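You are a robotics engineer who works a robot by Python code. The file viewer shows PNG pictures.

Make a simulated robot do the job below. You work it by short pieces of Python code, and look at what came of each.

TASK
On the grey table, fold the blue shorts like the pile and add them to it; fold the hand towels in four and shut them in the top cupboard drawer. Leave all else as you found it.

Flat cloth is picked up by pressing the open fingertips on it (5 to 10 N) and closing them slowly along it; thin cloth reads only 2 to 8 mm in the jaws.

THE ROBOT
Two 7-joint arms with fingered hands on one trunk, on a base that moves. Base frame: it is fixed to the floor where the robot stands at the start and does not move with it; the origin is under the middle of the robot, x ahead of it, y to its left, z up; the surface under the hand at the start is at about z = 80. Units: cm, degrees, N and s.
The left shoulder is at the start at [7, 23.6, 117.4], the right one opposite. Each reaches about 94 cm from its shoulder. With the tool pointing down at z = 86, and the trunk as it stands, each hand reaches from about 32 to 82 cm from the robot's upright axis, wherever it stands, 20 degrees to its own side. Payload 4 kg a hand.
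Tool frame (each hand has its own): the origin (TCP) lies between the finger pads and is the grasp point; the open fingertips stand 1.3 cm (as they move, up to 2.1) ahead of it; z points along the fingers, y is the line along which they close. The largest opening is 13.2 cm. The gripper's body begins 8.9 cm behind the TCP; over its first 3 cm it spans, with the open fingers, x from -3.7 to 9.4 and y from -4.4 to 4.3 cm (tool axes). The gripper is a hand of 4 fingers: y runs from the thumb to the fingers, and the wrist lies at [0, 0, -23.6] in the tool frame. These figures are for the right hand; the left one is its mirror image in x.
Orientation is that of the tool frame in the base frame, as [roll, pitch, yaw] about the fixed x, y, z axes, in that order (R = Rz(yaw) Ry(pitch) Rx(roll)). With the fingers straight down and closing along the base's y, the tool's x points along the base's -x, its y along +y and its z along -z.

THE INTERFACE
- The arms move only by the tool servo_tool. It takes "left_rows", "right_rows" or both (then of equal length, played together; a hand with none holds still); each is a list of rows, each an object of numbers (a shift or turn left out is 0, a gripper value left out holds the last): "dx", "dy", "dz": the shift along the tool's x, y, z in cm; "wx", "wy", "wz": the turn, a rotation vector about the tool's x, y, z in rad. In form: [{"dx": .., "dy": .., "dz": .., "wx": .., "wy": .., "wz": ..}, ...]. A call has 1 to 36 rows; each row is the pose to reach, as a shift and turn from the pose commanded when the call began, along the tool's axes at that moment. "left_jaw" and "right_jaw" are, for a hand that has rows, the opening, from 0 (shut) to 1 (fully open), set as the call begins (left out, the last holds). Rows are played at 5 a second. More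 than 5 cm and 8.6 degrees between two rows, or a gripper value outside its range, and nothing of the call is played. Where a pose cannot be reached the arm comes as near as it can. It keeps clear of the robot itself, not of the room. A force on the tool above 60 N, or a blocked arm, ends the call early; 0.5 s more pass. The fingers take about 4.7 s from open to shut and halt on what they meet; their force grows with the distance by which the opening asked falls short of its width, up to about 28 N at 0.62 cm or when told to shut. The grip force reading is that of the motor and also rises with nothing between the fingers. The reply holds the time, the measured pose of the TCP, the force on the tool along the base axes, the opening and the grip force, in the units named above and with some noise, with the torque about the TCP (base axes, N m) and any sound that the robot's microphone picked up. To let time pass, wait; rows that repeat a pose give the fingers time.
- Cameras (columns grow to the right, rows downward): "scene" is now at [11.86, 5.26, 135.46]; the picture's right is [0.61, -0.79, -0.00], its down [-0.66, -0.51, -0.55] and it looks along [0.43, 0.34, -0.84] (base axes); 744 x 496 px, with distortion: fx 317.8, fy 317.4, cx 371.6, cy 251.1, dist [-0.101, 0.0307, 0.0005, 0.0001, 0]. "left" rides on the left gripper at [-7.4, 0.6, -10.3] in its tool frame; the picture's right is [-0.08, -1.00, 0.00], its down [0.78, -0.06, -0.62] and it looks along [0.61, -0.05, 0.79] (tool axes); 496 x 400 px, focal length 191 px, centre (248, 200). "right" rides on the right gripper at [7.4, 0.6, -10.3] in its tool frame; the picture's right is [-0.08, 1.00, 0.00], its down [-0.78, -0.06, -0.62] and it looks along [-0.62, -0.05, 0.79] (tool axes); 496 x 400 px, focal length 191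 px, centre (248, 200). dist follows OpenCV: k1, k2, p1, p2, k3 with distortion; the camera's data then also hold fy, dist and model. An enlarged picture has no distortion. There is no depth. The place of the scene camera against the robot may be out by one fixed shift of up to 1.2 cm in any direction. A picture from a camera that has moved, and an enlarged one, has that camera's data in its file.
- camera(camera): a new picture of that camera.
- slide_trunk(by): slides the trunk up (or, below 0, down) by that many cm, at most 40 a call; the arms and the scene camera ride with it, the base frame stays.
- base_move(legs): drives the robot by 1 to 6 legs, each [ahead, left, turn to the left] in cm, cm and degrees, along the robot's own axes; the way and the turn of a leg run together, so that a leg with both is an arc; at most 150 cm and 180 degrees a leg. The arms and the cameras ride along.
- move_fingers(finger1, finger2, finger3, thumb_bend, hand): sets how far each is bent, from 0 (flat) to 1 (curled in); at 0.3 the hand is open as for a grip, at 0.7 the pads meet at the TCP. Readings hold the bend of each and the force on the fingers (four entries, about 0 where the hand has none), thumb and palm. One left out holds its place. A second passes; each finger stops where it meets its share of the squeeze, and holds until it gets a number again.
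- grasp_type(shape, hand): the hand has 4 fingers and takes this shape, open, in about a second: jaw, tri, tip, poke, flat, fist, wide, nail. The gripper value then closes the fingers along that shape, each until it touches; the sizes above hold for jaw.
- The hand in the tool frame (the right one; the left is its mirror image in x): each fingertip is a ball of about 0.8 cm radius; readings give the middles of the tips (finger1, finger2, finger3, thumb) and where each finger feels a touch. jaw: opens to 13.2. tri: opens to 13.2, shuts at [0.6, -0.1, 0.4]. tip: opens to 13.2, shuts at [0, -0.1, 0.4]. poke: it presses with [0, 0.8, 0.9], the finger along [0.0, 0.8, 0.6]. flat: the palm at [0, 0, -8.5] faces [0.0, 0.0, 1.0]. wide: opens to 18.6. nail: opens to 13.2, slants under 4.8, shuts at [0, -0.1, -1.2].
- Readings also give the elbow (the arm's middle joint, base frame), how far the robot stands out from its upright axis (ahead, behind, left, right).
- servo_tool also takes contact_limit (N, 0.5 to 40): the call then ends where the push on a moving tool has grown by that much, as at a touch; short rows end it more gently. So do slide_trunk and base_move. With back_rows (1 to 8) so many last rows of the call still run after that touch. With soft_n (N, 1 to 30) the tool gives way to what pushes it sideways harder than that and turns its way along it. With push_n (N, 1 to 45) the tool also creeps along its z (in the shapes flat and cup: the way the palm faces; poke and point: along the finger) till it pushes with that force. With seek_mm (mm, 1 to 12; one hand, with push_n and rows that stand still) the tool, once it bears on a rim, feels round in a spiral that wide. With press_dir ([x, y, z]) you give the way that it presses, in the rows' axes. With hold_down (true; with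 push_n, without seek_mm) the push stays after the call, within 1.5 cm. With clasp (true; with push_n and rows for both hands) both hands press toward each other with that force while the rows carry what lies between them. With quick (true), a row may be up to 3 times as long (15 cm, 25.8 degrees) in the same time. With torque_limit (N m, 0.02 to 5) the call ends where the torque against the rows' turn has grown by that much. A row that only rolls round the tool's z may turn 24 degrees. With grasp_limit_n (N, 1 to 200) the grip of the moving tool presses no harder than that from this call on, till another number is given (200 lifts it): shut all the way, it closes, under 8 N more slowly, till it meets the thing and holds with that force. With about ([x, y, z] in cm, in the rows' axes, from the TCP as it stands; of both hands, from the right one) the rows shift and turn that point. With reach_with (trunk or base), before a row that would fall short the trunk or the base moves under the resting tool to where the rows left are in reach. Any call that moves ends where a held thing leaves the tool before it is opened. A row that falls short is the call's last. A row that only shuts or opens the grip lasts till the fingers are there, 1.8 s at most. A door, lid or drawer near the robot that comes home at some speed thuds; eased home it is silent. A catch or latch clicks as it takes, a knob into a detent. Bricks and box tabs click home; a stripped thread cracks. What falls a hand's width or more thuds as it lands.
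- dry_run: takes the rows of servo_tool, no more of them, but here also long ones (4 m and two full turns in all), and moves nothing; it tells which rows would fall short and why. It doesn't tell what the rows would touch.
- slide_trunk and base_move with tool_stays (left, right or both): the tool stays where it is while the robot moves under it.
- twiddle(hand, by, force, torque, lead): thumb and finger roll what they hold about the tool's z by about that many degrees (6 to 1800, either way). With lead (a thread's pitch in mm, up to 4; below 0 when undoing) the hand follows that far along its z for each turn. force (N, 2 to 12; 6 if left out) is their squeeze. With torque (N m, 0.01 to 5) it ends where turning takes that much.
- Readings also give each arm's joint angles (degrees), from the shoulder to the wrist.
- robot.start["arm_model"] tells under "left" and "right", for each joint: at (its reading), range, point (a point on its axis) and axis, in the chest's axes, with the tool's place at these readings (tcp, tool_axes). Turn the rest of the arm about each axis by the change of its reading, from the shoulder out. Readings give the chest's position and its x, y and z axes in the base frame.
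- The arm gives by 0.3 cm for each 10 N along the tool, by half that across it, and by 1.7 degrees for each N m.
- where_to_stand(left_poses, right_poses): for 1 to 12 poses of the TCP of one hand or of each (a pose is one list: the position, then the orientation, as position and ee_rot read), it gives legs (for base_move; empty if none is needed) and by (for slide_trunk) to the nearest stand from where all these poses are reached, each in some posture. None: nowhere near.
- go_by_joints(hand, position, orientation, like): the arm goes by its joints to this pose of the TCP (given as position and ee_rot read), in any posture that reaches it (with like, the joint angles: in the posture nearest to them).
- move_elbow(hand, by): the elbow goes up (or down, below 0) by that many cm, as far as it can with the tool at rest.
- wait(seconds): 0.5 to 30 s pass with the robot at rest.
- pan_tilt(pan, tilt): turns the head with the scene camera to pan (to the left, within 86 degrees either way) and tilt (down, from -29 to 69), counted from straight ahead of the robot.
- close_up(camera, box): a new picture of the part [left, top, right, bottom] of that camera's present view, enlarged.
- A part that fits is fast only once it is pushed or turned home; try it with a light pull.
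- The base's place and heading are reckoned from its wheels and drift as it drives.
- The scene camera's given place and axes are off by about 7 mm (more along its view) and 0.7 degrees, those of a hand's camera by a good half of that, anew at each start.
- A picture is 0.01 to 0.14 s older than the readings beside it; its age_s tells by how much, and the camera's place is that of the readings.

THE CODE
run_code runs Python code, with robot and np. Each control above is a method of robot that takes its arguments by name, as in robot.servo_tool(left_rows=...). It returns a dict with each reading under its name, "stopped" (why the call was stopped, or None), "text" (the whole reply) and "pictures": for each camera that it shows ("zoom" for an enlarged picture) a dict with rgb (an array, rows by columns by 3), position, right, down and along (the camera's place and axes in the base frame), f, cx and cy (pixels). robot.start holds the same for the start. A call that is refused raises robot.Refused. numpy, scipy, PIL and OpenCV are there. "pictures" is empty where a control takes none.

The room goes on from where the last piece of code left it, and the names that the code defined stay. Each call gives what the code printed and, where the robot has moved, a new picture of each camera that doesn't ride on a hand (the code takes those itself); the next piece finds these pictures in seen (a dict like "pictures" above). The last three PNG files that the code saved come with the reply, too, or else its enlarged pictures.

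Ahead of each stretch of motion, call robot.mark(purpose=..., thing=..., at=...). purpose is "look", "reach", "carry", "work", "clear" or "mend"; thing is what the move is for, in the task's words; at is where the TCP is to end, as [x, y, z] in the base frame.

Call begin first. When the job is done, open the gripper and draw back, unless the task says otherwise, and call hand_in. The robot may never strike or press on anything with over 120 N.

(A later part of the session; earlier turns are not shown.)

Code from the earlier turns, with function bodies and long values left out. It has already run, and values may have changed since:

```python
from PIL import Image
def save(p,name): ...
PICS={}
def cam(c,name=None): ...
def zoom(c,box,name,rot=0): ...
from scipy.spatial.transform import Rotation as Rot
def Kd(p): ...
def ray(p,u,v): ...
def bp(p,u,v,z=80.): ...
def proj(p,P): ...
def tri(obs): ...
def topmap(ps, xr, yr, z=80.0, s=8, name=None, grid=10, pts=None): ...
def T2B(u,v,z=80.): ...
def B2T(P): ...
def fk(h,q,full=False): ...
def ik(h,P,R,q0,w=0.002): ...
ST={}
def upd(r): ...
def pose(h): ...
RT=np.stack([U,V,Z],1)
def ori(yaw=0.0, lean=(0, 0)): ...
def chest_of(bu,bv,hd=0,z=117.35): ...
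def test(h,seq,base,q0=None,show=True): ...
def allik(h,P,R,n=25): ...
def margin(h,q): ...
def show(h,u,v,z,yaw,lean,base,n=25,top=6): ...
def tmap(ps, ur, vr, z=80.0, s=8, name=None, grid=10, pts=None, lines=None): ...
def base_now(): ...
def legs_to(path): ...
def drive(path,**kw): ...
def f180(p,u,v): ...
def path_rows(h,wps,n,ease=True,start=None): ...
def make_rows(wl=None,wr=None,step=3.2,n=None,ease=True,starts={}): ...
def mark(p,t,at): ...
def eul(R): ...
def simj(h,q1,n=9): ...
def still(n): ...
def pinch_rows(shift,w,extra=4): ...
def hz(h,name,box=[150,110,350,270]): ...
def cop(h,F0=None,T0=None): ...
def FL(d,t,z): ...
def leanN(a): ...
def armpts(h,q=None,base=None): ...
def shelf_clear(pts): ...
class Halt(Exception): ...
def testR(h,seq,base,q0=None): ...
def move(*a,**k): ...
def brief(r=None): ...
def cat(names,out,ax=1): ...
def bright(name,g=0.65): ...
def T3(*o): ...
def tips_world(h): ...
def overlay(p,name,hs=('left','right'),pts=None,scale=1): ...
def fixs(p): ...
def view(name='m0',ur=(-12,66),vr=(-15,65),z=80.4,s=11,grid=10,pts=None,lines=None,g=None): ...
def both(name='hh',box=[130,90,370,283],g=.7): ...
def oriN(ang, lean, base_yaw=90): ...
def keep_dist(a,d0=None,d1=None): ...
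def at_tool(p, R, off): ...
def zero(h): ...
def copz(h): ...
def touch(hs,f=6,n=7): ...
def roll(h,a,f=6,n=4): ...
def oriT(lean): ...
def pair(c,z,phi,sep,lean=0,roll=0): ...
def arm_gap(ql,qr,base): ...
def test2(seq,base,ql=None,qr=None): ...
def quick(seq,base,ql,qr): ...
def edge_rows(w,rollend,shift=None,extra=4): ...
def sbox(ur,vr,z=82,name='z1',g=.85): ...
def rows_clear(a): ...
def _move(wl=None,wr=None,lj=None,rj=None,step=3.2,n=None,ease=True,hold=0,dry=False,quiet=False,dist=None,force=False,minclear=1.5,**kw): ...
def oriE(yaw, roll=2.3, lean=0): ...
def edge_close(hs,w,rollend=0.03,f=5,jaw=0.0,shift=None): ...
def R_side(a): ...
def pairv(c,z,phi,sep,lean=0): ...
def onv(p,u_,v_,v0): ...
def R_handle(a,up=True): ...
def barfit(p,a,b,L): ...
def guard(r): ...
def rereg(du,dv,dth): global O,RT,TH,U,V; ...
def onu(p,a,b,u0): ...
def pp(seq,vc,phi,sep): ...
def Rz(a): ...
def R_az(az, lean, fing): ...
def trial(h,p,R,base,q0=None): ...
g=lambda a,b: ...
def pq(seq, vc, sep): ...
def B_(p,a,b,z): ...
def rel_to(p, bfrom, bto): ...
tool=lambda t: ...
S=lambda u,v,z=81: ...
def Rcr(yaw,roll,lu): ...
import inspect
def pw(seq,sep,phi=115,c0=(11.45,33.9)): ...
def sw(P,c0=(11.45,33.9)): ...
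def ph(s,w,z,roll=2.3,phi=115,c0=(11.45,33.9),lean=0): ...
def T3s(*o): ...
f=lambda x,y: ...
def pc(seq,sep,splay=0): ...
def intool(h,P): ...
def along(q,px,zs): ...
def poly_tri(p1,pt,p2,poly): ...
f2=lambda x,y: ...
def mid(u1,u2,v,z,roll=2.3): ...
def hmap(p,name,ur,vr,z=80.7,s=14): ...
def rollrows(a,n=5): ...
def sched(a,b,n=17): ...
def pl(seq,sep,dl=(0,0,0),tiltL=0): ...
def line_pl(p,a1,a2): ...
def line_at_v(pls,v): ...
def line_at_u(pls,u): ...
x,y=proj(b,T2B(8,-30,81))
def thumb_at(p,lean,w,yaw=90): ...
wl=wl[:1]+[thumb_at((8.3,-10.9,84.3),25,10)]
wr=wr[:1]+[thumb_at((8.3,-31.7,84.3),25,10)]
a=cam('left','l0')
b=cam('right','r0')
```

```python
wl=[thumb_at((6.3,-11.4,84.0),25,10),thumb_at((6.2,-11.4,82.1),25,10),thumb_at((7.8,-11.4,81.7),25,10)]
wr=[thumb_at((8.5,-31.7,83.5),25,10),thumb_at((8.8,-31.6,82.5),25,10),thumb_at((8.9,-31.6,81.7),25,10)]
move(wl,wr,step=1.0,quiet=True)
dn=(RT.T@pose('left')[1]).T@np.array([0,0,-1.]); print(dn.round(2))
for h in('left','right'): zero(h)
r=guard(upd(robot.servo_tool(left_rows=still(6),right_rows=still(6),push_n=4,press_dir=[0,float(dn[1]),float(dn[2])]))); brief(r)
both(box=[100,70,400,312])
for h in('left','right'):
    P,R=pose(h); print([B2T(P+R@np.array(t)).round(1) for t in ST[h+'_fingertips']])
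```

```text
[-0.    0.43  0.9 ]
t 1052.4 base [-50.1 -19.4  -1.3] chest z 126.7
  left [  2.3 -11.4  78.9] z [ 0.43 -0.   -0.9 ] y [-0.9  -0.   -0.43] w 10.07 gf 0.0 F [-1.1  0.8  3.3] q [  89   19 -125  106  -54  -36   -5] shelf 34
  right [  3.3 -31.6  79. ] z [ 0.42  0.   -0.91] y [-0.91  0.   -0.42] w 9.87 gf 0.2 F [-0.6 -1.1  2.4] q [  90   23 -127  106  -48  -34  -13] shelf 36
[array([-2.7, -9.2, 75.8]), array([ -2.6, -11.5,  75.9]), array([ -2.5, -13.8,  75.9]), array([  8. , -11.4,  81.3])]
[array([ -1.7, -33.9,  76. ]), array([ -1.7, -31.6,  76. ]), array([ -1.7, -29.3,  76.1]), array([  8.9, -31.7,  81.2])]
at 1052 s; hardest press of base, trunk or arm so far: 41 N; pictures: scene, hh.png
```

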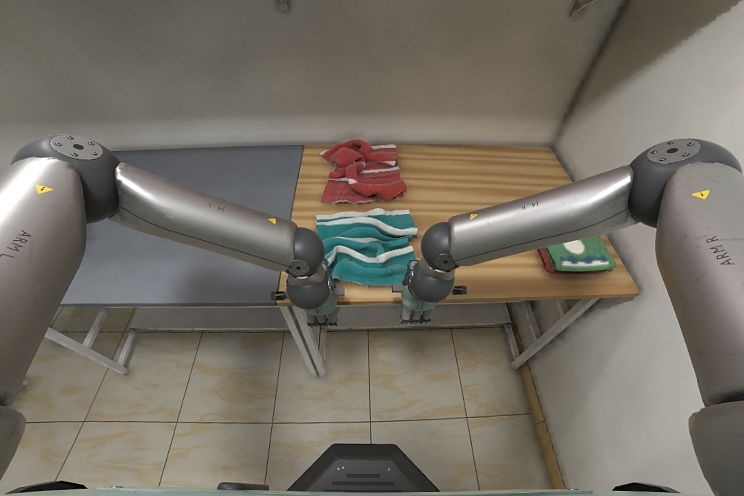

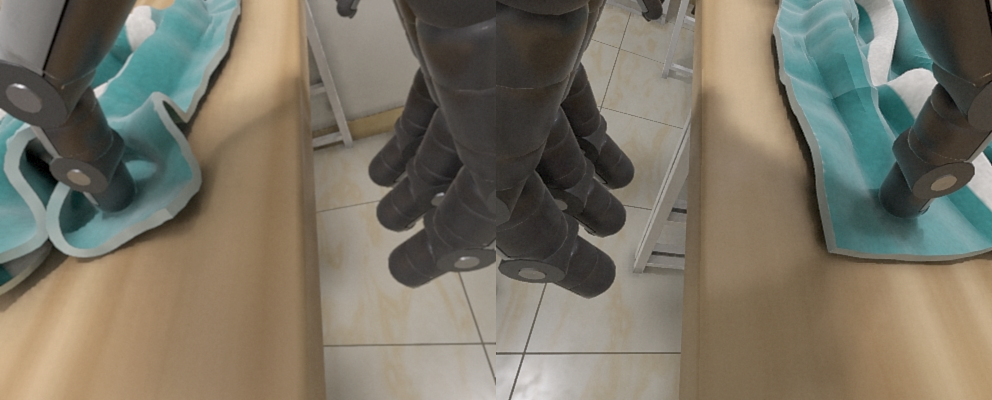

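```python
mark('work','teal hand towel',(-4.7,-20.5,79))
def shift_rows(h,d,n,extra=1):
    R=pose(h)[1]; dt=R.T@(RT@np.array(d,float))
    f=[0.5-0.5*np.cos(np.pi*(i+1)/n) for i in range(n)]+[1]*extra
    return [dict(dx=float(dt[0]*k),dy=float(dt[1]*k),dz=float(dt[2]*k)) for k in f]
r=guard(upd(robot.servo_tool(left_rows=shift_rows('left',(-7.3,2.3,0),9),right_rows=shift_rows('right',(-7.6,-0.3,0),9),push_n=3.5,press_dir=[0,float(dn[1]),float(dn[2])]))); brief(r)
both(box=[100,70,400,312])
for h in('left','right'):
    P,R=pose(h); print([B2T(P+R@np.array(t)).round(1) for t in ST[h+'_fingertips']])
q=sbox((-6,20),(-38,-4),z=80,g=0.8)
```

```text
t 1054.8 base [-50.1 -19.4  -1.3] chest z 126.7
  left [-4.9 -9.1 79. ] z [ 0.44  0.   -0.9 ] y [-0.9   0.   -0.44] w 10.03 gf 0.1 F [0.2 0.  4.2] q [  87   21 -127  119  -60  -46    6] shelf 35
  right [ -4.2 -31.9  79. ] z [ 0.43  0.   -0.9 ] y [-0.9   0.   -0.43] w 9.97 gf 0.0 F [0.1 0.4 4.5] q [  88   24 -128  118  -54  -44   -3] shelf 37
[array([-9.8, -6.8, 75.9]), array([-9.7, -9.1, 76. ]), array([ -9.7, -11.5,  76. ]), array([ 0.7, -9.1, 81.2])]
[array([ -9.2, -34.2,  76. ]), array([ -9.2, -31.9,  76. ]), array([ -9.3, -29.6,  76.1]), array([  1.2, -31.9,  81.3])]
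at 1056 s; hardest press of base, trunk or arm so far: 41 N; pictures: scene, hh.png, z1.png
```

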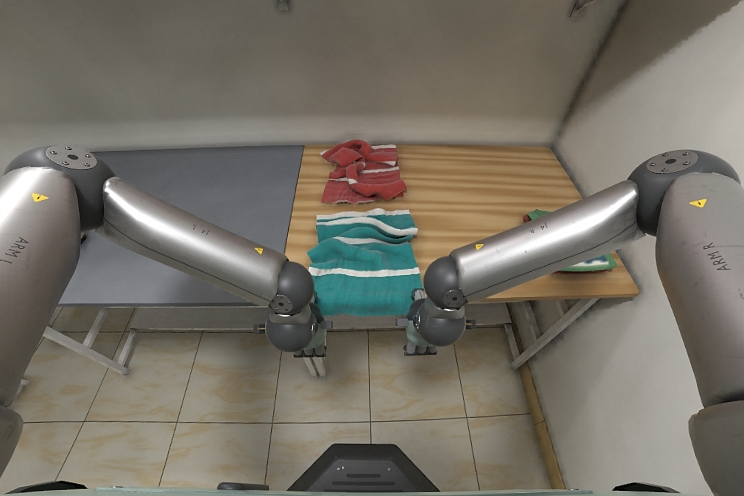

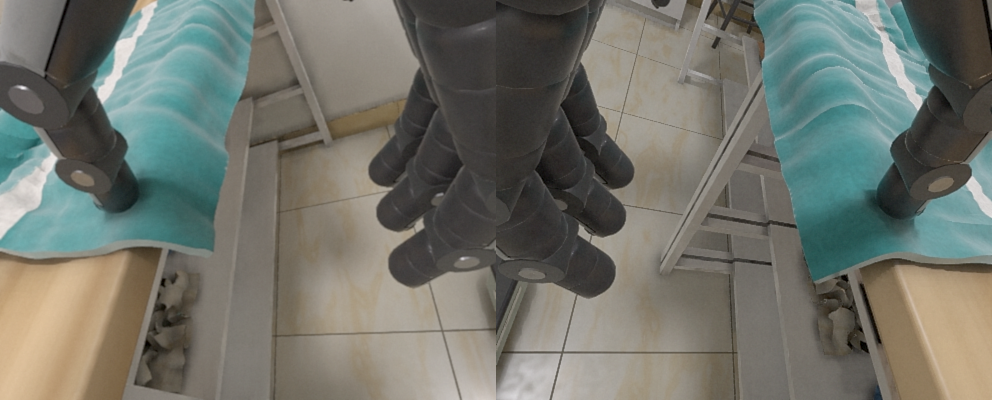

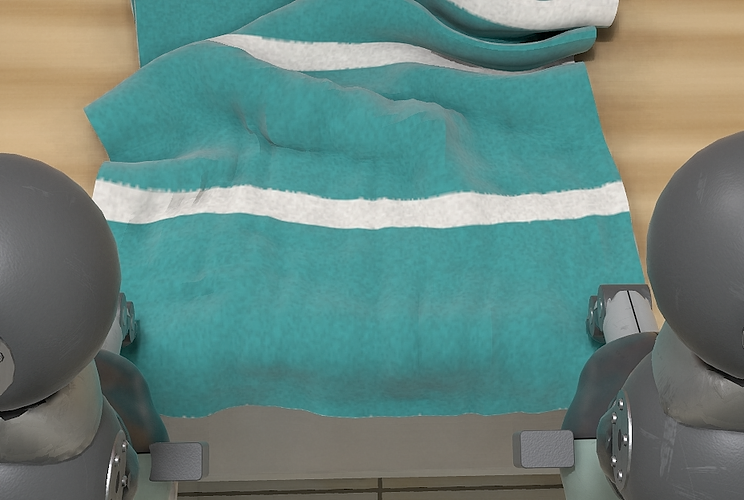

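```python
def rows_to(h,poses):
    P,R=CMD(h) if 'CMD' in globals() else pose(h); out=[]
    for (p,R2) in poses:
        d=R.T@(T2B(*p)-P); w=Rot.from_matrix(R.T@R2).as_rotvec()
        out.append(dict(dx=float(d[0]),dy=float(d[1]),dz=float(d[2]),wx=float(w[0]),wy=float(w[1]),wz=float(w[2])))
    return out
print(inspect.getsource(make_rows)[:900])
def swing(u0,u1,v,n=13,w0=10,w1=3.2):
    ps=[]
    for i in range(n):
        f=(i+1)/n; s=0.5-0.5*np.cos(np.pi*f); w=max(w1,w0-2.8*0.2*(i+1))
        ps.append(thumb_at((u0+(u1-u0)*s,v,81.25+0.85*min(1,(i+1)/2)),25+30*s,w))
    return ps
L=swing(0.7,-0.1,-9.1); Rr=swing(1.2,0.4,-31.9)
a=dict(left_rows=rows_to('left',L),right_rows=rows_to('right',Rr))
print(robot.dry_run(**a)['text'][:300])
mark('reach','teal hand towel',(-1,-20.5,81))
r=guard(upd(robot.servo_tool(**a,left_jaw=0.245,right_jaw=0.245))); brief(r)
both(box=[130,90,370,283])
for h in('left','right'):
    P,R=pose(h); print([B2T(P+R@np.array(t)).round(1) for t in ST[h+'_fingertips']])
```

```text
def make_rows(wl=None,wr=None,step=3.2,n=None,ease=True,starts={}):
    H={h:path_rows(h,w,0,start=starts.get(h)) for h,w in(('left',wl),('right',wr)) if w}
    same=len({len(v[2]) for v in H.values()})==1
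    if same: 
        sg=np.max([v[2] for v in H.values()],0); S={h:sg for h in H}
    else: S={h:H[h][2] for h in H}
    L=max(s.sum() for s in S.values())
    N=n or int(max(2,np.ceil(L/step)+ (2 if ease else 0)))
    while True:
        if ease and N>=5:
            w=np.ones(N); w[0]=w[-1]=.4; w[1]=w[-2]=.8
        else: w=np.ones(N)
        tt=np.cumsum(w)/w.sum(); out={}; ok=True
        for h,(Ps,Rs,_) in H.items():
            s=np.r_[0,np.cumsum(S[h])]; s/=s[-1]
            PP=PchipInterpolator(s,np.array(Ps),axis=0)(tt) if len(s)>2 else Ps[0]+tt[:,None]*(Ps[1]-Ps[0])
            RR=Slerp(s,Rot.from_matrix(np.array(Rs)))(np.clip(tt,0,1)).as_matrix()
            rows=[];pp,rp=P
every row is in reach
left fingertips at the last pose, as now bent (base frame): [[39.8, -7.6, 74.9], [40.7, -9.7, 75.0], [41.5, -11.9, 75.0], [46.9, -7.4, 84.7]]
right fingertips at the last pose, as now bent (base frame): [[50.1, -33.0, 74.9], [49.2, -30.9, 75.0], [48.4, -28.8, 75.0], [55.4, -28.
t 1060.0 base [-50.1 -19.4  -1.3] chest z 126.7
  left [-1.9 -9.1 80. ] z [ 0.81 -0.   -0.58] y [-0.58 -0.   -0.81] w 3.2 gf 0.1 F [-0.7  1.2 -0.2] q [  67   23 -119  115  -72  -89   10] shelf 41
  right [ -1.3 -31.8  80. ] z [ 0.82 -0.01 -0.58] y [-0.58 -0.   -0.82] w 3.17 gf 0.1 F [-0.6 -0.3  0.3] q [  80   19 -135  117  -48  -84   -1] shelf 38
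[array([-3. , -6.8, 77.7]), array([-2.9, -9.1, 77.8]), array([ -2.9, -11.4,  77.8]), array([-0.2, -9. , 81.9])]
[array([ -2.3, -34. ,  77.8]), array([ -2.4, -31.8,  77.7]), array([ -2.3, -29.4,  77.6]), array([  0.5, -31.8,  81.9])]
at 1060 s; hardest press of base, trunk or arm so far: 41 N; pictures: scene, hh.png
```

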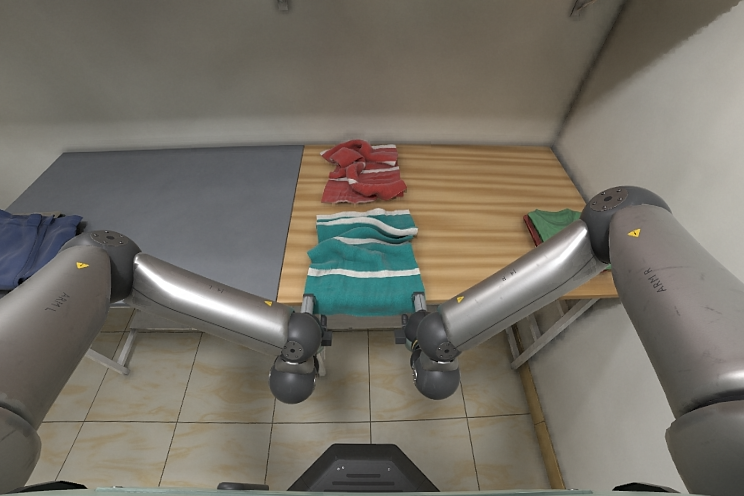

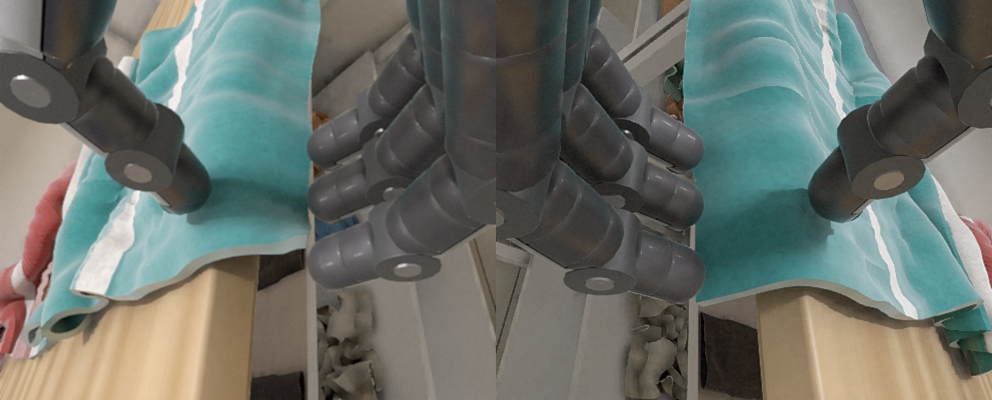

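```python
rows=[dict(dy=-1.55*min(1,(i+1)/6)) for i in range(8)]
r=guard(upd(robot.servo_tool(left_rows=rows,right_rows=rows,left_jaw=0.0,right_jaw=0.0))); brief(r)
print(ST['left_fingertips'],ST['right_fingertips'])
mark('carry','teal hand towel',(2,-20.5,90))
move([((-1,-9.2,85),ori(90,(50,0))),((3,-9.3,92),ori(90,(42,0)))],[((-0.7,-31.7,85),ori(90,(50,0))),((3,-31.6,92),ori(90,(42,0)))],step=2)
both()
```

```text
t 1062.0 base [-50.1 -19.4  -1.3] chest z 126.7
  left [-1.1 -9.1 81.3] z [ 0.81 -0.   -0.58] y [-0.58 -0.   -0.81] w 0.0 gf 28.1 F [-2.4  1.5  0.4] q [  69   25 -118  117  -69  -88    5] shelf 41
  right [ -0.5 -31.9  81.3] z [ 0.82 -0.01 -0.58] y [-0.58 -0.   -0.82] w 0.0 gf 27.9 F [-1.1 -0.2  0.5] q [  81   20 -133  118  -49  -83   -2] shelf 38
[[-2.29, -0.16, 0.46], [0.02, 0.83, 0.69], [2.42, -0.06, 0.38], [-0.02, -1.17, 0.52]] [[2.23, 0.01, 0.43], [-0.04, 0.6, 0.69], [-2.3, -0.12, 0.36], [0.13, -0.67, 0.44]]
t 1065.6 base [-50.1 -19.4  -1.3] chest z 126.8
  left [ 3.  -9.4 92. ] z [ 0.67  0.01 -0.74] y [-0.74  0.   -0.67] w 0.0 gf 27.9 F [-1.   0.5 -0.4] q [ 10  15 -23 126 -55 -92 -98] shelf 44
  right [  3.1 -31.6  92. ] z [ 0.67  0.   -0.74] y [-0.74  0.   -0.67] w 0.0 gf 3.1 F [-0.2 -0.7  0.4] q [  8   4 -12 124 -76 -92 -92] shelf 44
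at 1066 s; hardest press of base, trunk or arm so far: 41 N; pictures: scene, hh.png
```

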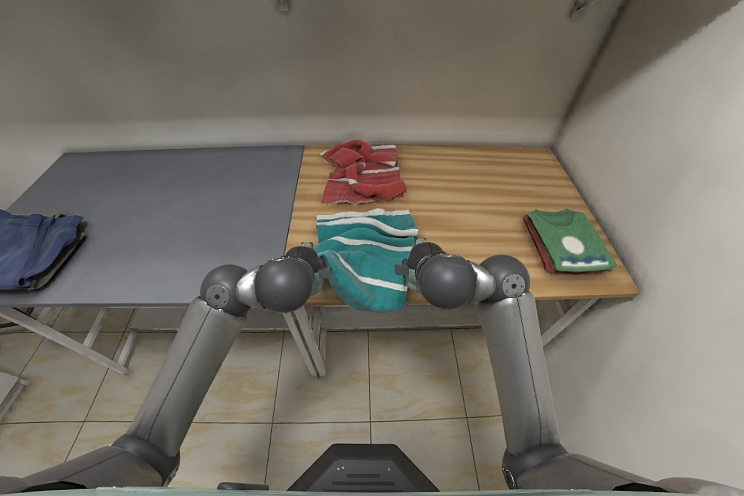

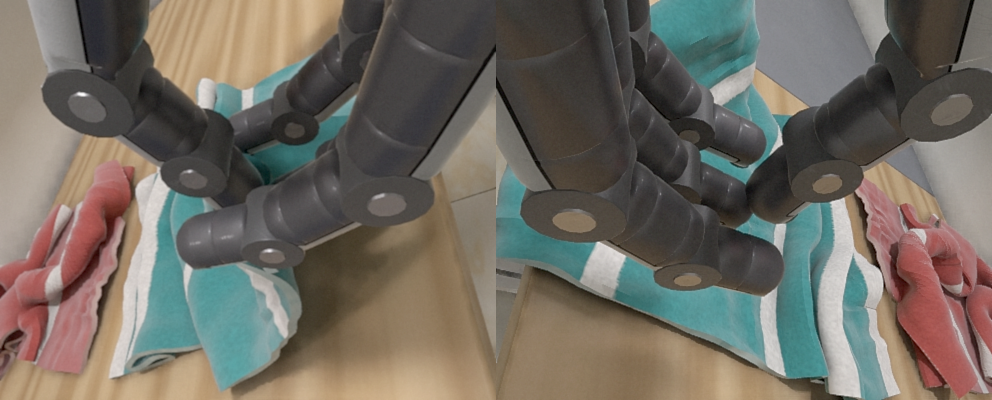

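```python
q=sbox((-8,32),(-40,0),z=82,g=0.8)
zl=zoom('left',[150,40,350,230],'zl',rot=180); bright('zl',0.75)
b=cam('right','r0'); Image.fromarray(np.rot90(b['rgb'],2)).resize((992,800),Image.LANCZOS).save('r0.png'); bright('r0',0.8)
print(ST['left_fingertips'],ST['left_elbow'] if 'left_elbow' in ST else [k for k in ST if 'elbow' in k])
```

```text
[[-2.25, -1.4, -0.14], [0.0, 0.95, 0.59], [2.3, -0.8, 0.06], [-0.02, -0.77, 0.41]] [6.38, -0.59, 93.91]
at 1066 s; hardest press of base, trunk or arm so far: 41 N; pictures: z1.png, zl.png, r0.png
```

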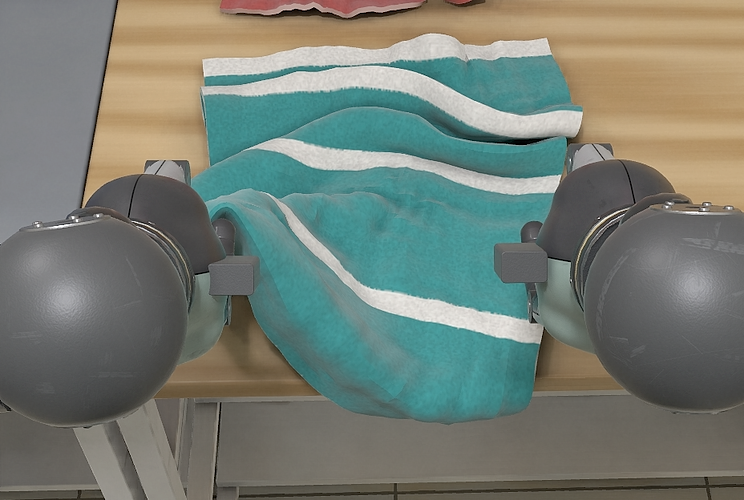

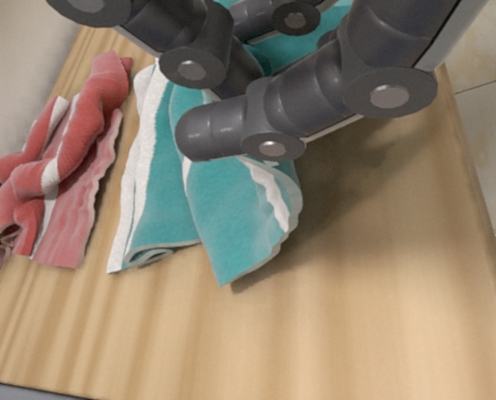

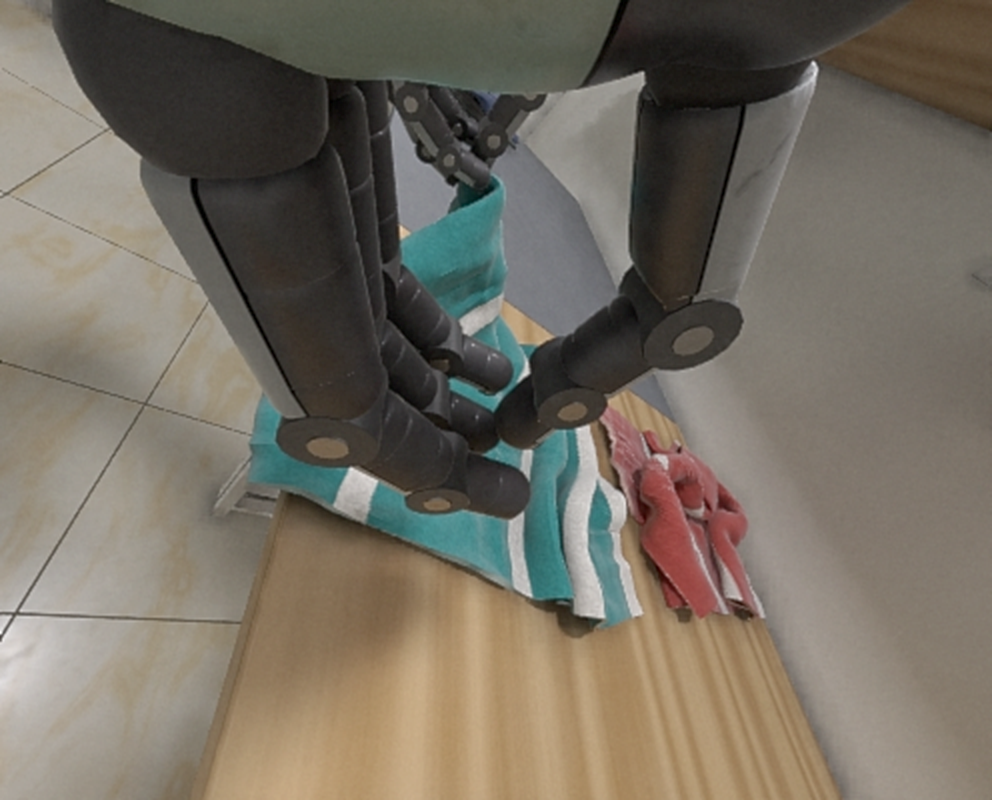

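```python
x,y=proj(b,pose('left')[0]); print(x,y)
zr=zoom('right',[int(x-40),int(y-36),int(x+40),int(y+28)],'zr',rot=180); bright('zr',0.65); Image.open('zr.png').resize((992,800),Image.LANCZOS).save('zr.png')
zl=zoom('left',[205,135,305,215],'zl',rot=180); bright('zl',0.65); Image.open('zl.png').resize((992,800),Image.LANCZOS).save('zl.png')
```

```text
260.66500877474374 322.8174323518774
at 1066 s; hardest press of base, trunk or arm so far: 41 N; pictures: zr.png, zl.png
```

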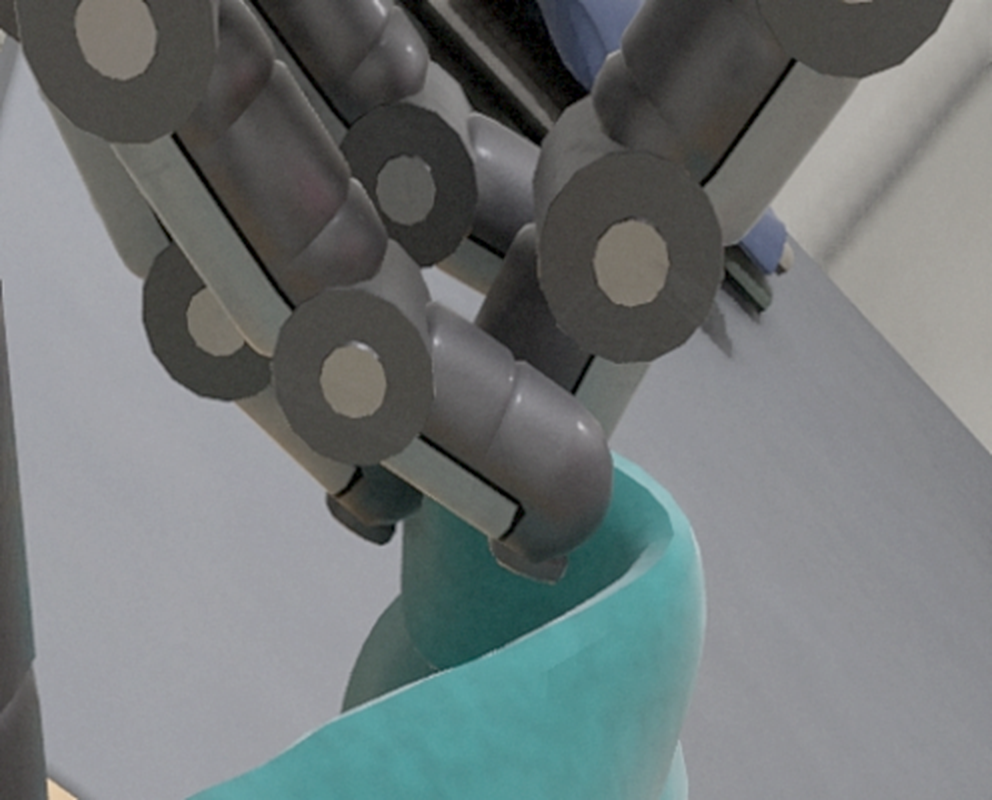

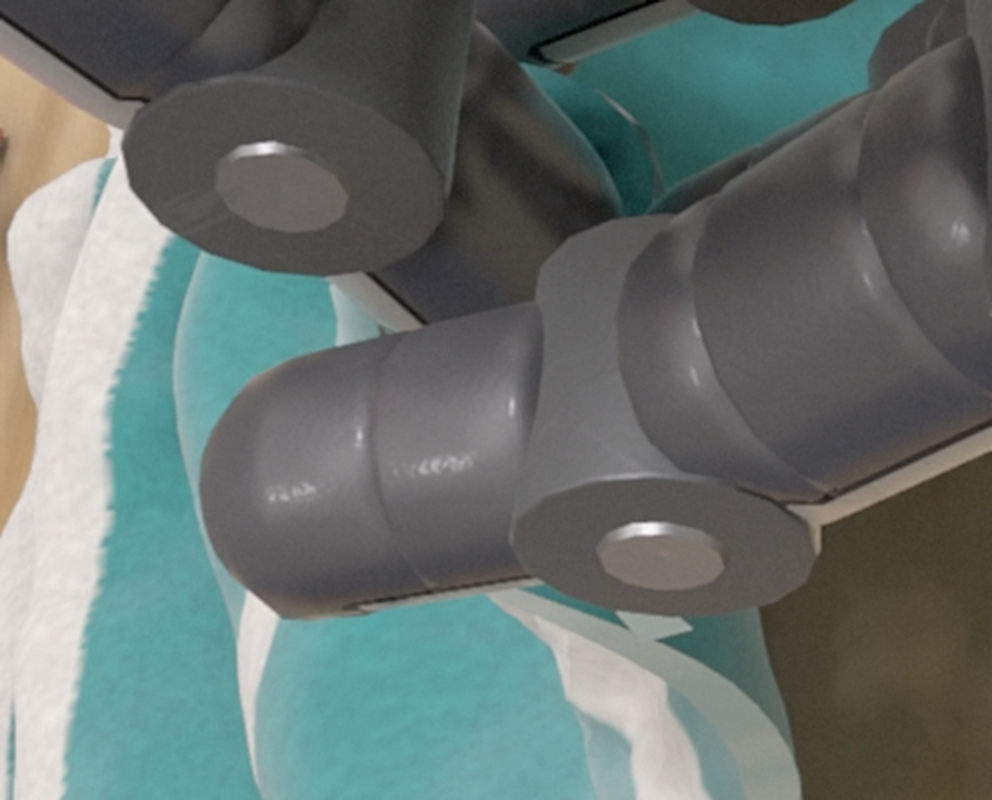

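```python
print(B2T(bp(q,540,385,80.3)).round(1),B2T(bp(q,542,335,80.3)).round(1))
mark('mend','teal hand towel',(-4.6,-9.3,80.6))
wl=[((-1.5,-9.3,86),ori(90,(58,0))),((-4.7,-9.2,80.9),ori(90,(78,0)))]
wr=[thumb_at((2,-31,91),45,10),thumb_at((1.9,-30.8,83.2),45,10)]
r=move(wl,wr,step=2,dry=True)
if 'fall short' not in r['text']:
    move(wl,wr,step=2,rj=0.76)
    both(box=[100,70,400,312]); q=sbox((-8,22),(-40,0),z=80,g=0.8)
```

```text
[ -0.4 -30.3  80.3] [  3.2 -30.7  80.3]
dry 12 shelf 39.8 ['every row is in reach']
t 1068.9 base [-50.1 -19.4  -1.3] chest z 126.7
  left [-4.6 -9.2 81. ] z [ 0.98 -0.   -0.21] y [-0.21 -0.01 -0.98] w 0.0 gf 27.9 F [-0.4  1.3  0.1] q [  69    9 -147  110  -27 -116   -7] shelf 40
  right [ -2.5 -30.8  79.2] z [ 0.71  0.   -0.7 ] y [-0.7  -0.   -0.71] w 10.03 gf 0.0 F [-0.4 -0.5  0.4] q [  74   30 -123  119  -40  -76  -24] shelf 41
at 1069 s; hardest press of base, trunk or arm so far: 41 N; pictures: scene, hh.png, z1.png
```

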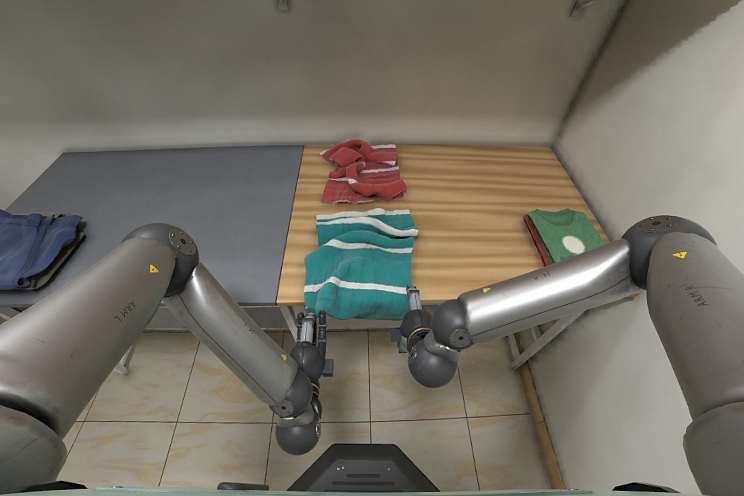

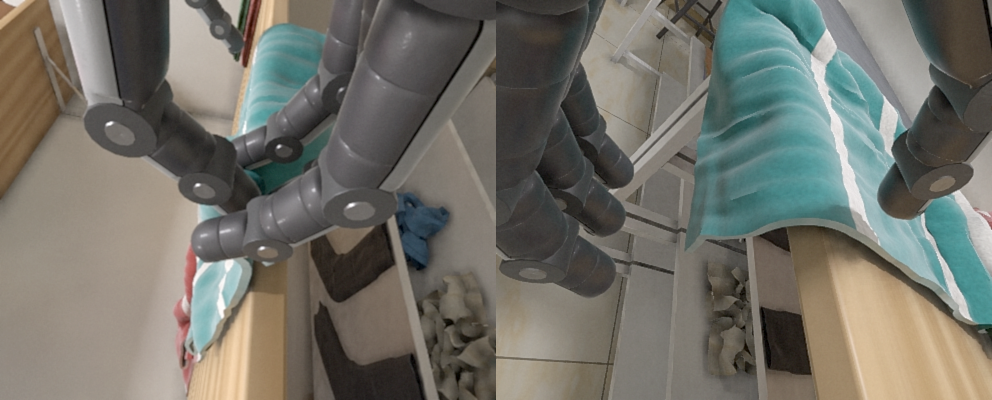

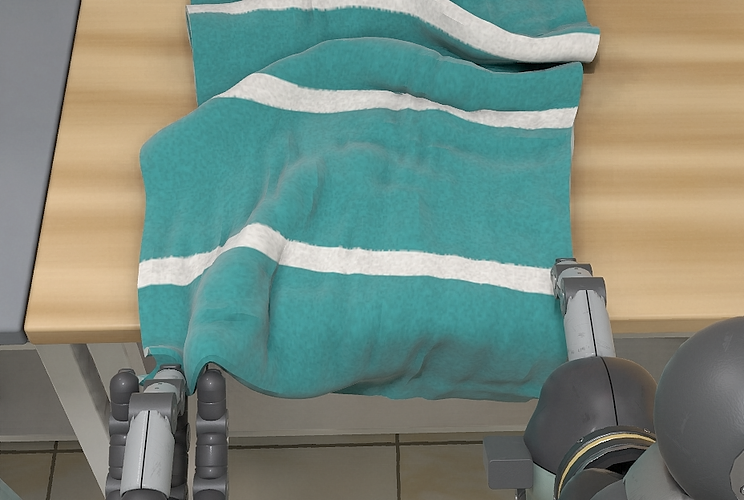

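```python
print(B2T(bp(q,558,330,80.3)).round(1),B2T(bp(q,570,255,80.3)).round(1),'stripe',B2T(bp(q,550,282,80.3)).round(1),B2T(bp(q,145,273,80.3)).round(1),'left edge',B2T(bp(q,141,330,80.3)).round(1))
hr=PICS['hr']; print(B2T(bp(hr,*g(850-496,235),80.3)).round(1),B2T(bp(hr,*g(880-496,243),80.3)).round(1))
mark('mend','teal hand towel',(1,-31,77))
move(None,[thumb_at((1.7,-28.3,82.4),45,10),thumb_at((1.7,-28.2,81.6),45,10)],step=1.2,quiet=True)
dn=(RT.T@pose('right')[1]).T@np.array([0,0,-1.]); pd=[0,float(dn[1]),float(dn[2])]
zero('right'); r=guard(upd(robot.servo_tool(right_rows=still(4),push_n=3.5,press_dir=pd))); brief(r)
P,R=pose('right'); print([B2T(P+R@np.array(t)).round(1) for t in ST['right_fingertips']])
both(box=[100,70,400,312])
```

```text
[ -0.6 -30.5  80.3] [  4.4 -31.7  80.3] stripe [  2.6 -30.3  80.3] [ 3.8 -6.6 80.3] left edge [ 0.  -6.7 80.3]
[  3.9 -30.7  80.3] [  7.9 -29.9  80.3]
t 1071.8 base [-50.1 -19.4  -1.3] chest z 126.7
  left [-4.6 -9.2 80.9] z [ 0.98 -0.   -0.21] y [-0.21 -0.01 -0.98] w 0.0 gf 28.1 F [-0.5  1.2  0.3] q [  69    9 -147  110  -27 -116   -7] shelf 40
  right [ -2.7 -28.2  77.3] z [ 0.71 -0.   -0.71] y [-0.71  0.01 -0.71] w 10.03 gf 0.0 F [-0.5 -0.2  1.3] q [  69   26 -119  114  -41  -77  -24] shelf 42
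[array([ -6.4, -30.4,  72.7]), array([ -6.4, -28.2,  72.8]), array([ -6.4, -25.9,  72.9]), array([  1.8, -28.3,  81.3])]
at 1073 s; hardest press of base, trunk or arm so far: 41 N; pictures: scene, hh.png
```

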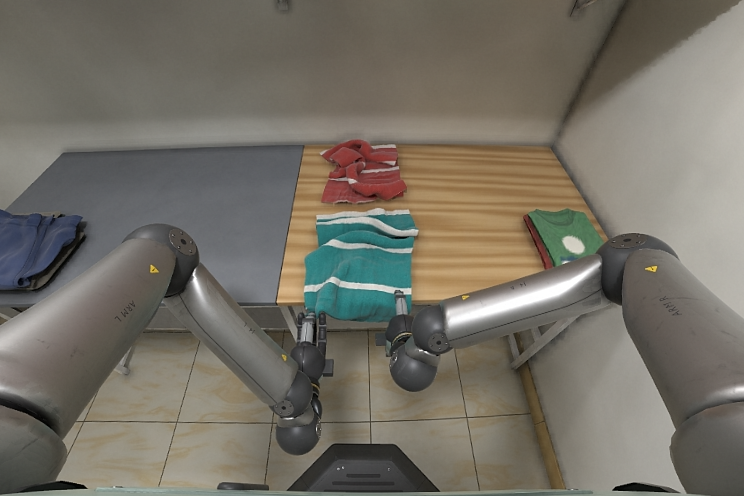

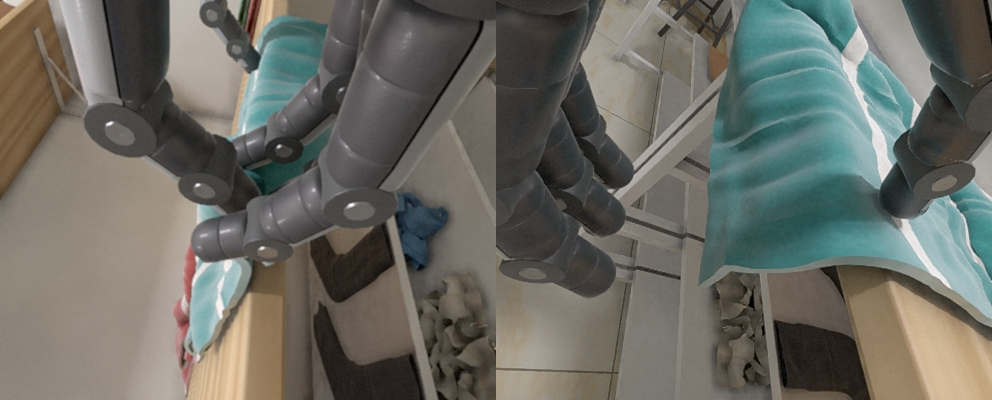

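```python
hr=PICS['hr']
pts=[onv(hr,*g(x-496,y),-30.6) for x,y in [(700,285),(725,268),(770,272),(820,263),(870,260),(910,270),(935,285),(950,295)]]
print(np.array(pts)); print(np.cumsum(np.linalg.norm(np.diff(np.array(pts),axis=0),axis=1)))
zl=zoom('left',[190,60,330,200],'zl',rot=180); bright('zl',0.7)
b=cam('right'); x,y=proj(b,pose('left')[0]); print(x,y)
q=fixs(zoom('scene',[290,270,350,335],'z1')); bright('z1',0.7)
```

```text
[[ -2.4 -30.6  74. ]
 [ -2.7 -30.6  75.9]
 [ -0.9 -30.6  76.6]
 [  0.1 -30.6  78.3]
 [  1.6 -30.6  79.7]
 [  4.2 -30.6  80.3]
 [  7.3 -30.6  80.2]
 [  9.9 -30.6  80.1]]
[ 1.92353841  3.8548592   5.82716749  7.87899594 10.54732876 13.64894124
 16.25086361]
251.18860545539448 350.60024840287986
at 1073 s; hardest press of base, trunk or arm so far: 41 N; pictures: zl.png, z1.png
```

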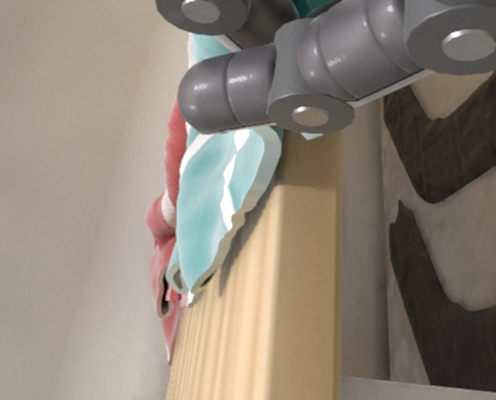

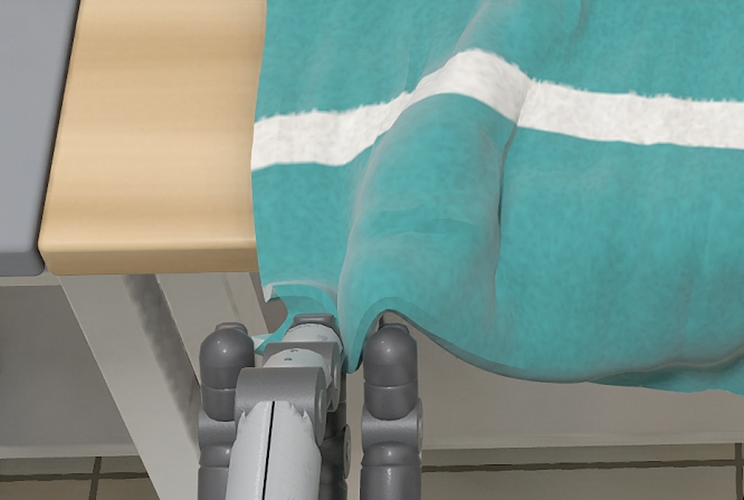

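```python
r=guard(upd(robot.servo_tool(right_rows=shift_rows('right',(3.0,-3.2,0),6),push_n=3.5,press_dir=pd))); brief(r)
R80=ori(90,(78,0))
wr=[thumb_at((4.2,-31.4,82.8),48,10),((-4.5,-31.3,79.3),ori(90,(66,0))),((-7,-31.2,79.0),R80)]
wl=[((-4.2,-9.2,80.9),R80),((-3.2,-9.2,80.9),R80),((-3.0,-9.2,80.9),R80)]
r=move(wl,wr,step=2,dry=True)
if 'fall short' not in r['text']:
    move(wl,wr,step=2,rj=0.45)
    both(box=[100,70,400,312]); q=sbox((-8,22),(-40,0),z=80,g=0.8)
```

```text
t 1074.2 base [-50.1 -19.4  -1.3] chest z 126.7
  left [-4.6 -9.2 80.9] z [ 0.98 -0.   -0.21] y [-0.21 -0.01 -0.98] w 0.0 gf 28.3 F [-0.5  1.3  0.2] q [  69    9 -147  110  -27 -116   -7] shelf 40
  right [  0.3 -31.3  77.2] z [ 0.71 -0.   -0.71] y [-0.71 -0.   -0.71] w 10.03 gf 0.1 F [-1.3  0.4  3.1] q [  79   25 -131  113  -31  -70  -25] shelf 39
dry 12 shelf 37.6 ['every row is in reach']
t 1080.7 base [-50.1 -19.4  -1.3] chest z 126.8
  left [-3.  -9.1 80.9] z [ 0.98  0.   -0.2 ] y [-0.2   0.   -0.98] w 0.0 gf 28.2 F [-0.6  1.4  0. ] q [  68   11 -142  108  -37 -114   -2] shelf 41
  right [ -7.  -31.2  79. ] z [ 0.98 -0.   -0.22] y [-0.22  0.   -0.98] w 5.94 gf 0.0 F [-0.5 -0.   0.6] q [   0   29  -80  102   76  -13 -163] shelf 62
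at 1081 s; hardest press of base, trunk or arm so far: 41 N; pictures: scene, hh.png, z1.png
```

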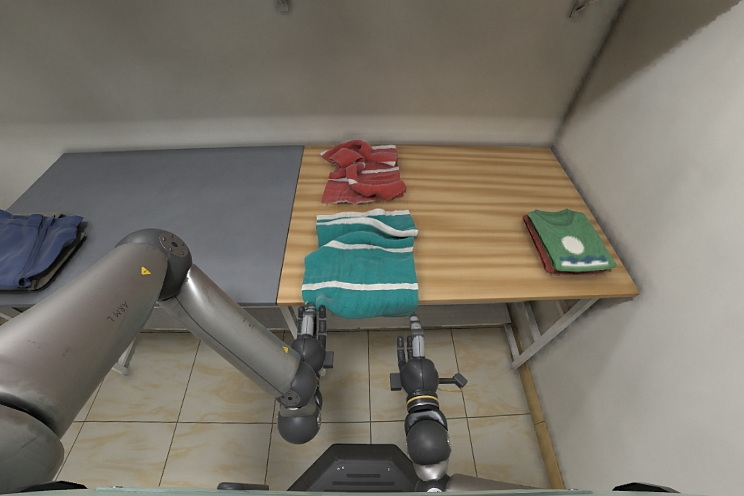

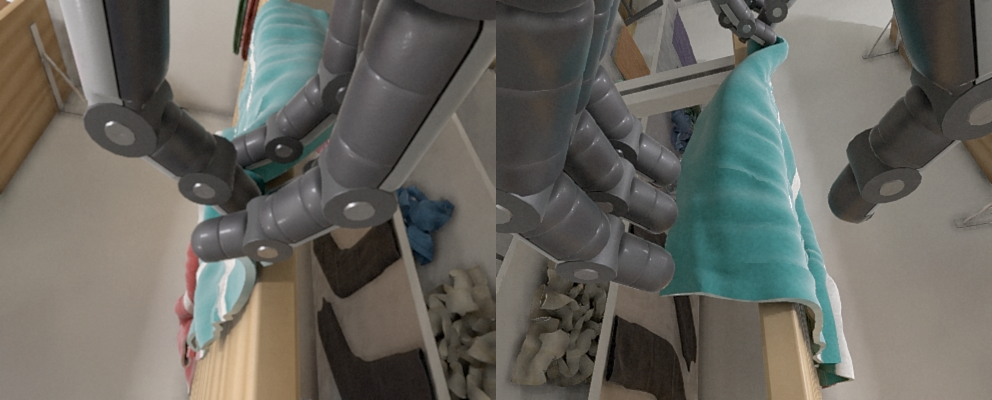

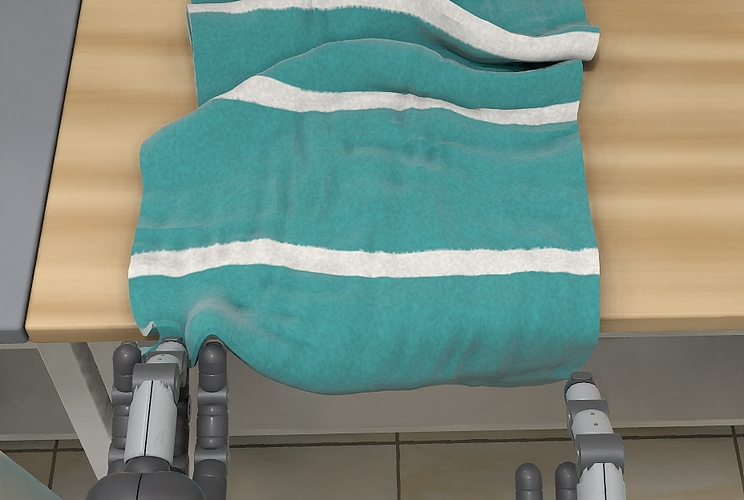

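```python
hr=PICS['hr']; q=PICS['z1']
print('edge v',B2T(bp(q,599,320,80.3)).round(1))
for v0 in (-33.3,-34):
    print([onv(hr,*g(x-496,y),v0) for x,y in [(660,294),(700,293),(745,301),(800,303),(820,312)]])
print('table edge',[onv(hr,*g(x-496,y),-34) for x,y in [(760,303),(795,305)]])
P,R=pose('right'); print([B2T(P+R@np.array(t)).round(1) for t in ST['right_fingertips']])
hl=PICS['hl']
print('left cam: right corner', [T3((hl,*g(325,10)),(hr,*g(660-496,294)))])
```

```text
edge v [ -0.1 -33.   80.3]
[array([ -3.6, -33.3,  74. ]), array([ -3. , -33.3,  75.7]), array([ -0.8, -33.3,  77.4]), array([  0.9, -33.3,  80.2]), array([  3.2, -33.3,  81.2])]
[array([ -5.4, -34. ,  74.9]), array([ -4.8, -34. ,  76.4]), array([ -3. , -34. ,  77.9]), array([ -1.5, -34. ,  80.2]), array([  0.5, -34. ,  81.1])]
table edge [array([ -2.4, -34. ,  78.5]), array([ -1.3, -34. ,  80. ])]
[array([ -7.4, -33.6,  75.2]), array([ -7.3, -31.3,  75.3]), array([ -7.3, -28.9,  75.1]), array([ -5.8, -31.2,  82.9])]
left cam: right corner [(array([ -1.8, -32.8,  74.3]), array([1., 1.]))]
at 1081 s; hardest press of base, trunk or arm so far: 41 N; pictures: none, as the robot has not moved
```

```python
def fing_at(p,lean,w,yaw=90):
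    return at_tool(p,oriE(yaw,0,lean),(0,(w/2+0.85),0.5))
mark('reach','teal hand towel',(-2.5,-30.8,80.5))
wr=[fing_at((-6,-30.9,72.6),88,8.3),fing_at((0.2,-30.8,72.6),90,8.3)]
r=move(None,wr,step=1.6,dry=True)
if 'fall short' not in r['text']:
    move(None,wr,step=1.6,rj=0.63,contact_limit=6)
    zr=zoom('right',[100,70,400,312],'zr',rot=180); bright('zr',0.7)
    a=cam('left'); x,y=proj(a,T2B(-2,-31,77)); zl=zoom('left',[int(x-50),max(0,int(y-40)),int(x+50),min(400,int(y+40))],'zl',rot=90); bright('zl',0.7)
```

```text
dry 10 shelf 58.8 ['every row is in reach']
t 1084.5 base [-50.1 -19.4  -1.3] chest z 126.7
  left [-3.  -9.1 80.9] z [ 0.98  0.   -0.2 ] y [-0.2   0.   -0.98] w 0.0 gf 27.8 F [-0.5  1.4  0.1] q [  68   12 -142  108  -37 -114   -2] shelf 41
  right [ -0.2 -30.8  77.6] z [ 1.   -0.    0.01] y [ 0.01  0.   -1.  ] w 8.05 gf 0.1 F [-0.6 -0.1  0.5] q [   1   20  -70   82   69    3 -152] shelf 59
at 1085 s; hardest press of base, trunk or arm so far: 41 N; pictures: scene, zr.png, zl.png
```

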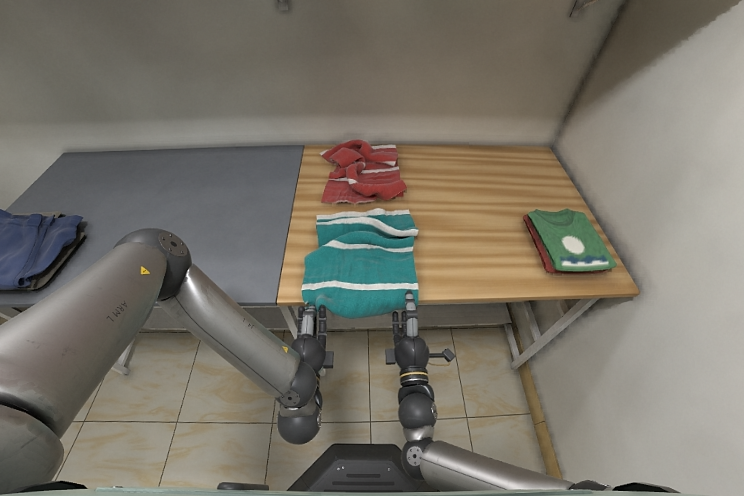

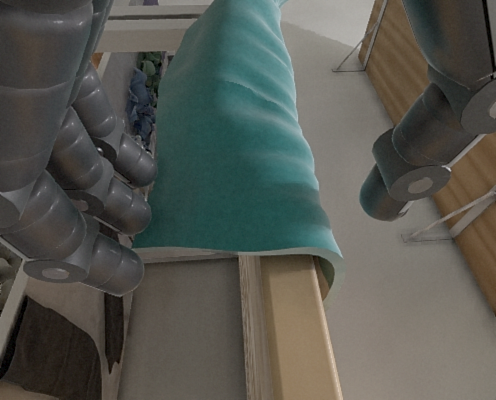

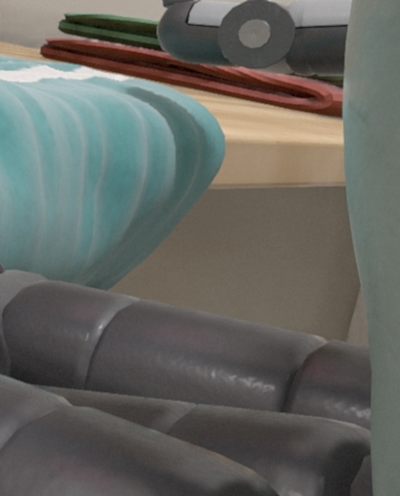

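```python
r=guard(upd(robot.servo_tool(right_rows=shift_rows('right',(0,0,-1.5),4,2),right_jaw=0.84))); brief(r)
zr=zoom('right',[100,70,400,312],'zr',rot=180); bright('zr',0.7)
a=cam('left'); x,y=proj(a,T2B(-2,-31,77)); zl=zoom('left',[int(x-50),max(0,int(y-40)),int(x+50),min(400,int(y+40))],'zl',rot=90); bright('zl',0.7)
P,R=pose('right'); print([B2T(P+R@np.array(t)).round(1) for t in ST['right_fingertips']])
```

```text
t 1085.8 base [-50.1 -19.4  -1.3] chest z 126.7
  left [-3.  -9.1 80.9] z [ 0.98  0.   -0.2 ] y [-0.2   0.   -0.98] w 0.0 gf 28.1 F [-0.6  1.3  0.2] q [  68   12 -142  108  -37 -114   -2] shelf 41
  right [ -0.3 -30.8  76.1] z [ 1.   -0.    0.01] y [ 0.01  0.   -1.  ] w 10.96 gf 0.1 F [-0.4 -0.   0.7] q [   1   18  -70   78   69    4 -150] shelf 59
[array([  0.2, -33. ,  69.8]), array([  0.2, -30.8,  69.8]), array([  0.2, -28.4,  69.8]), array([  0.1, -30.7,  82.6])]
at 1086 s; hardest press of base, trunk or arm so far: 41 N; pictures: scene, zr.png, zl.png
```

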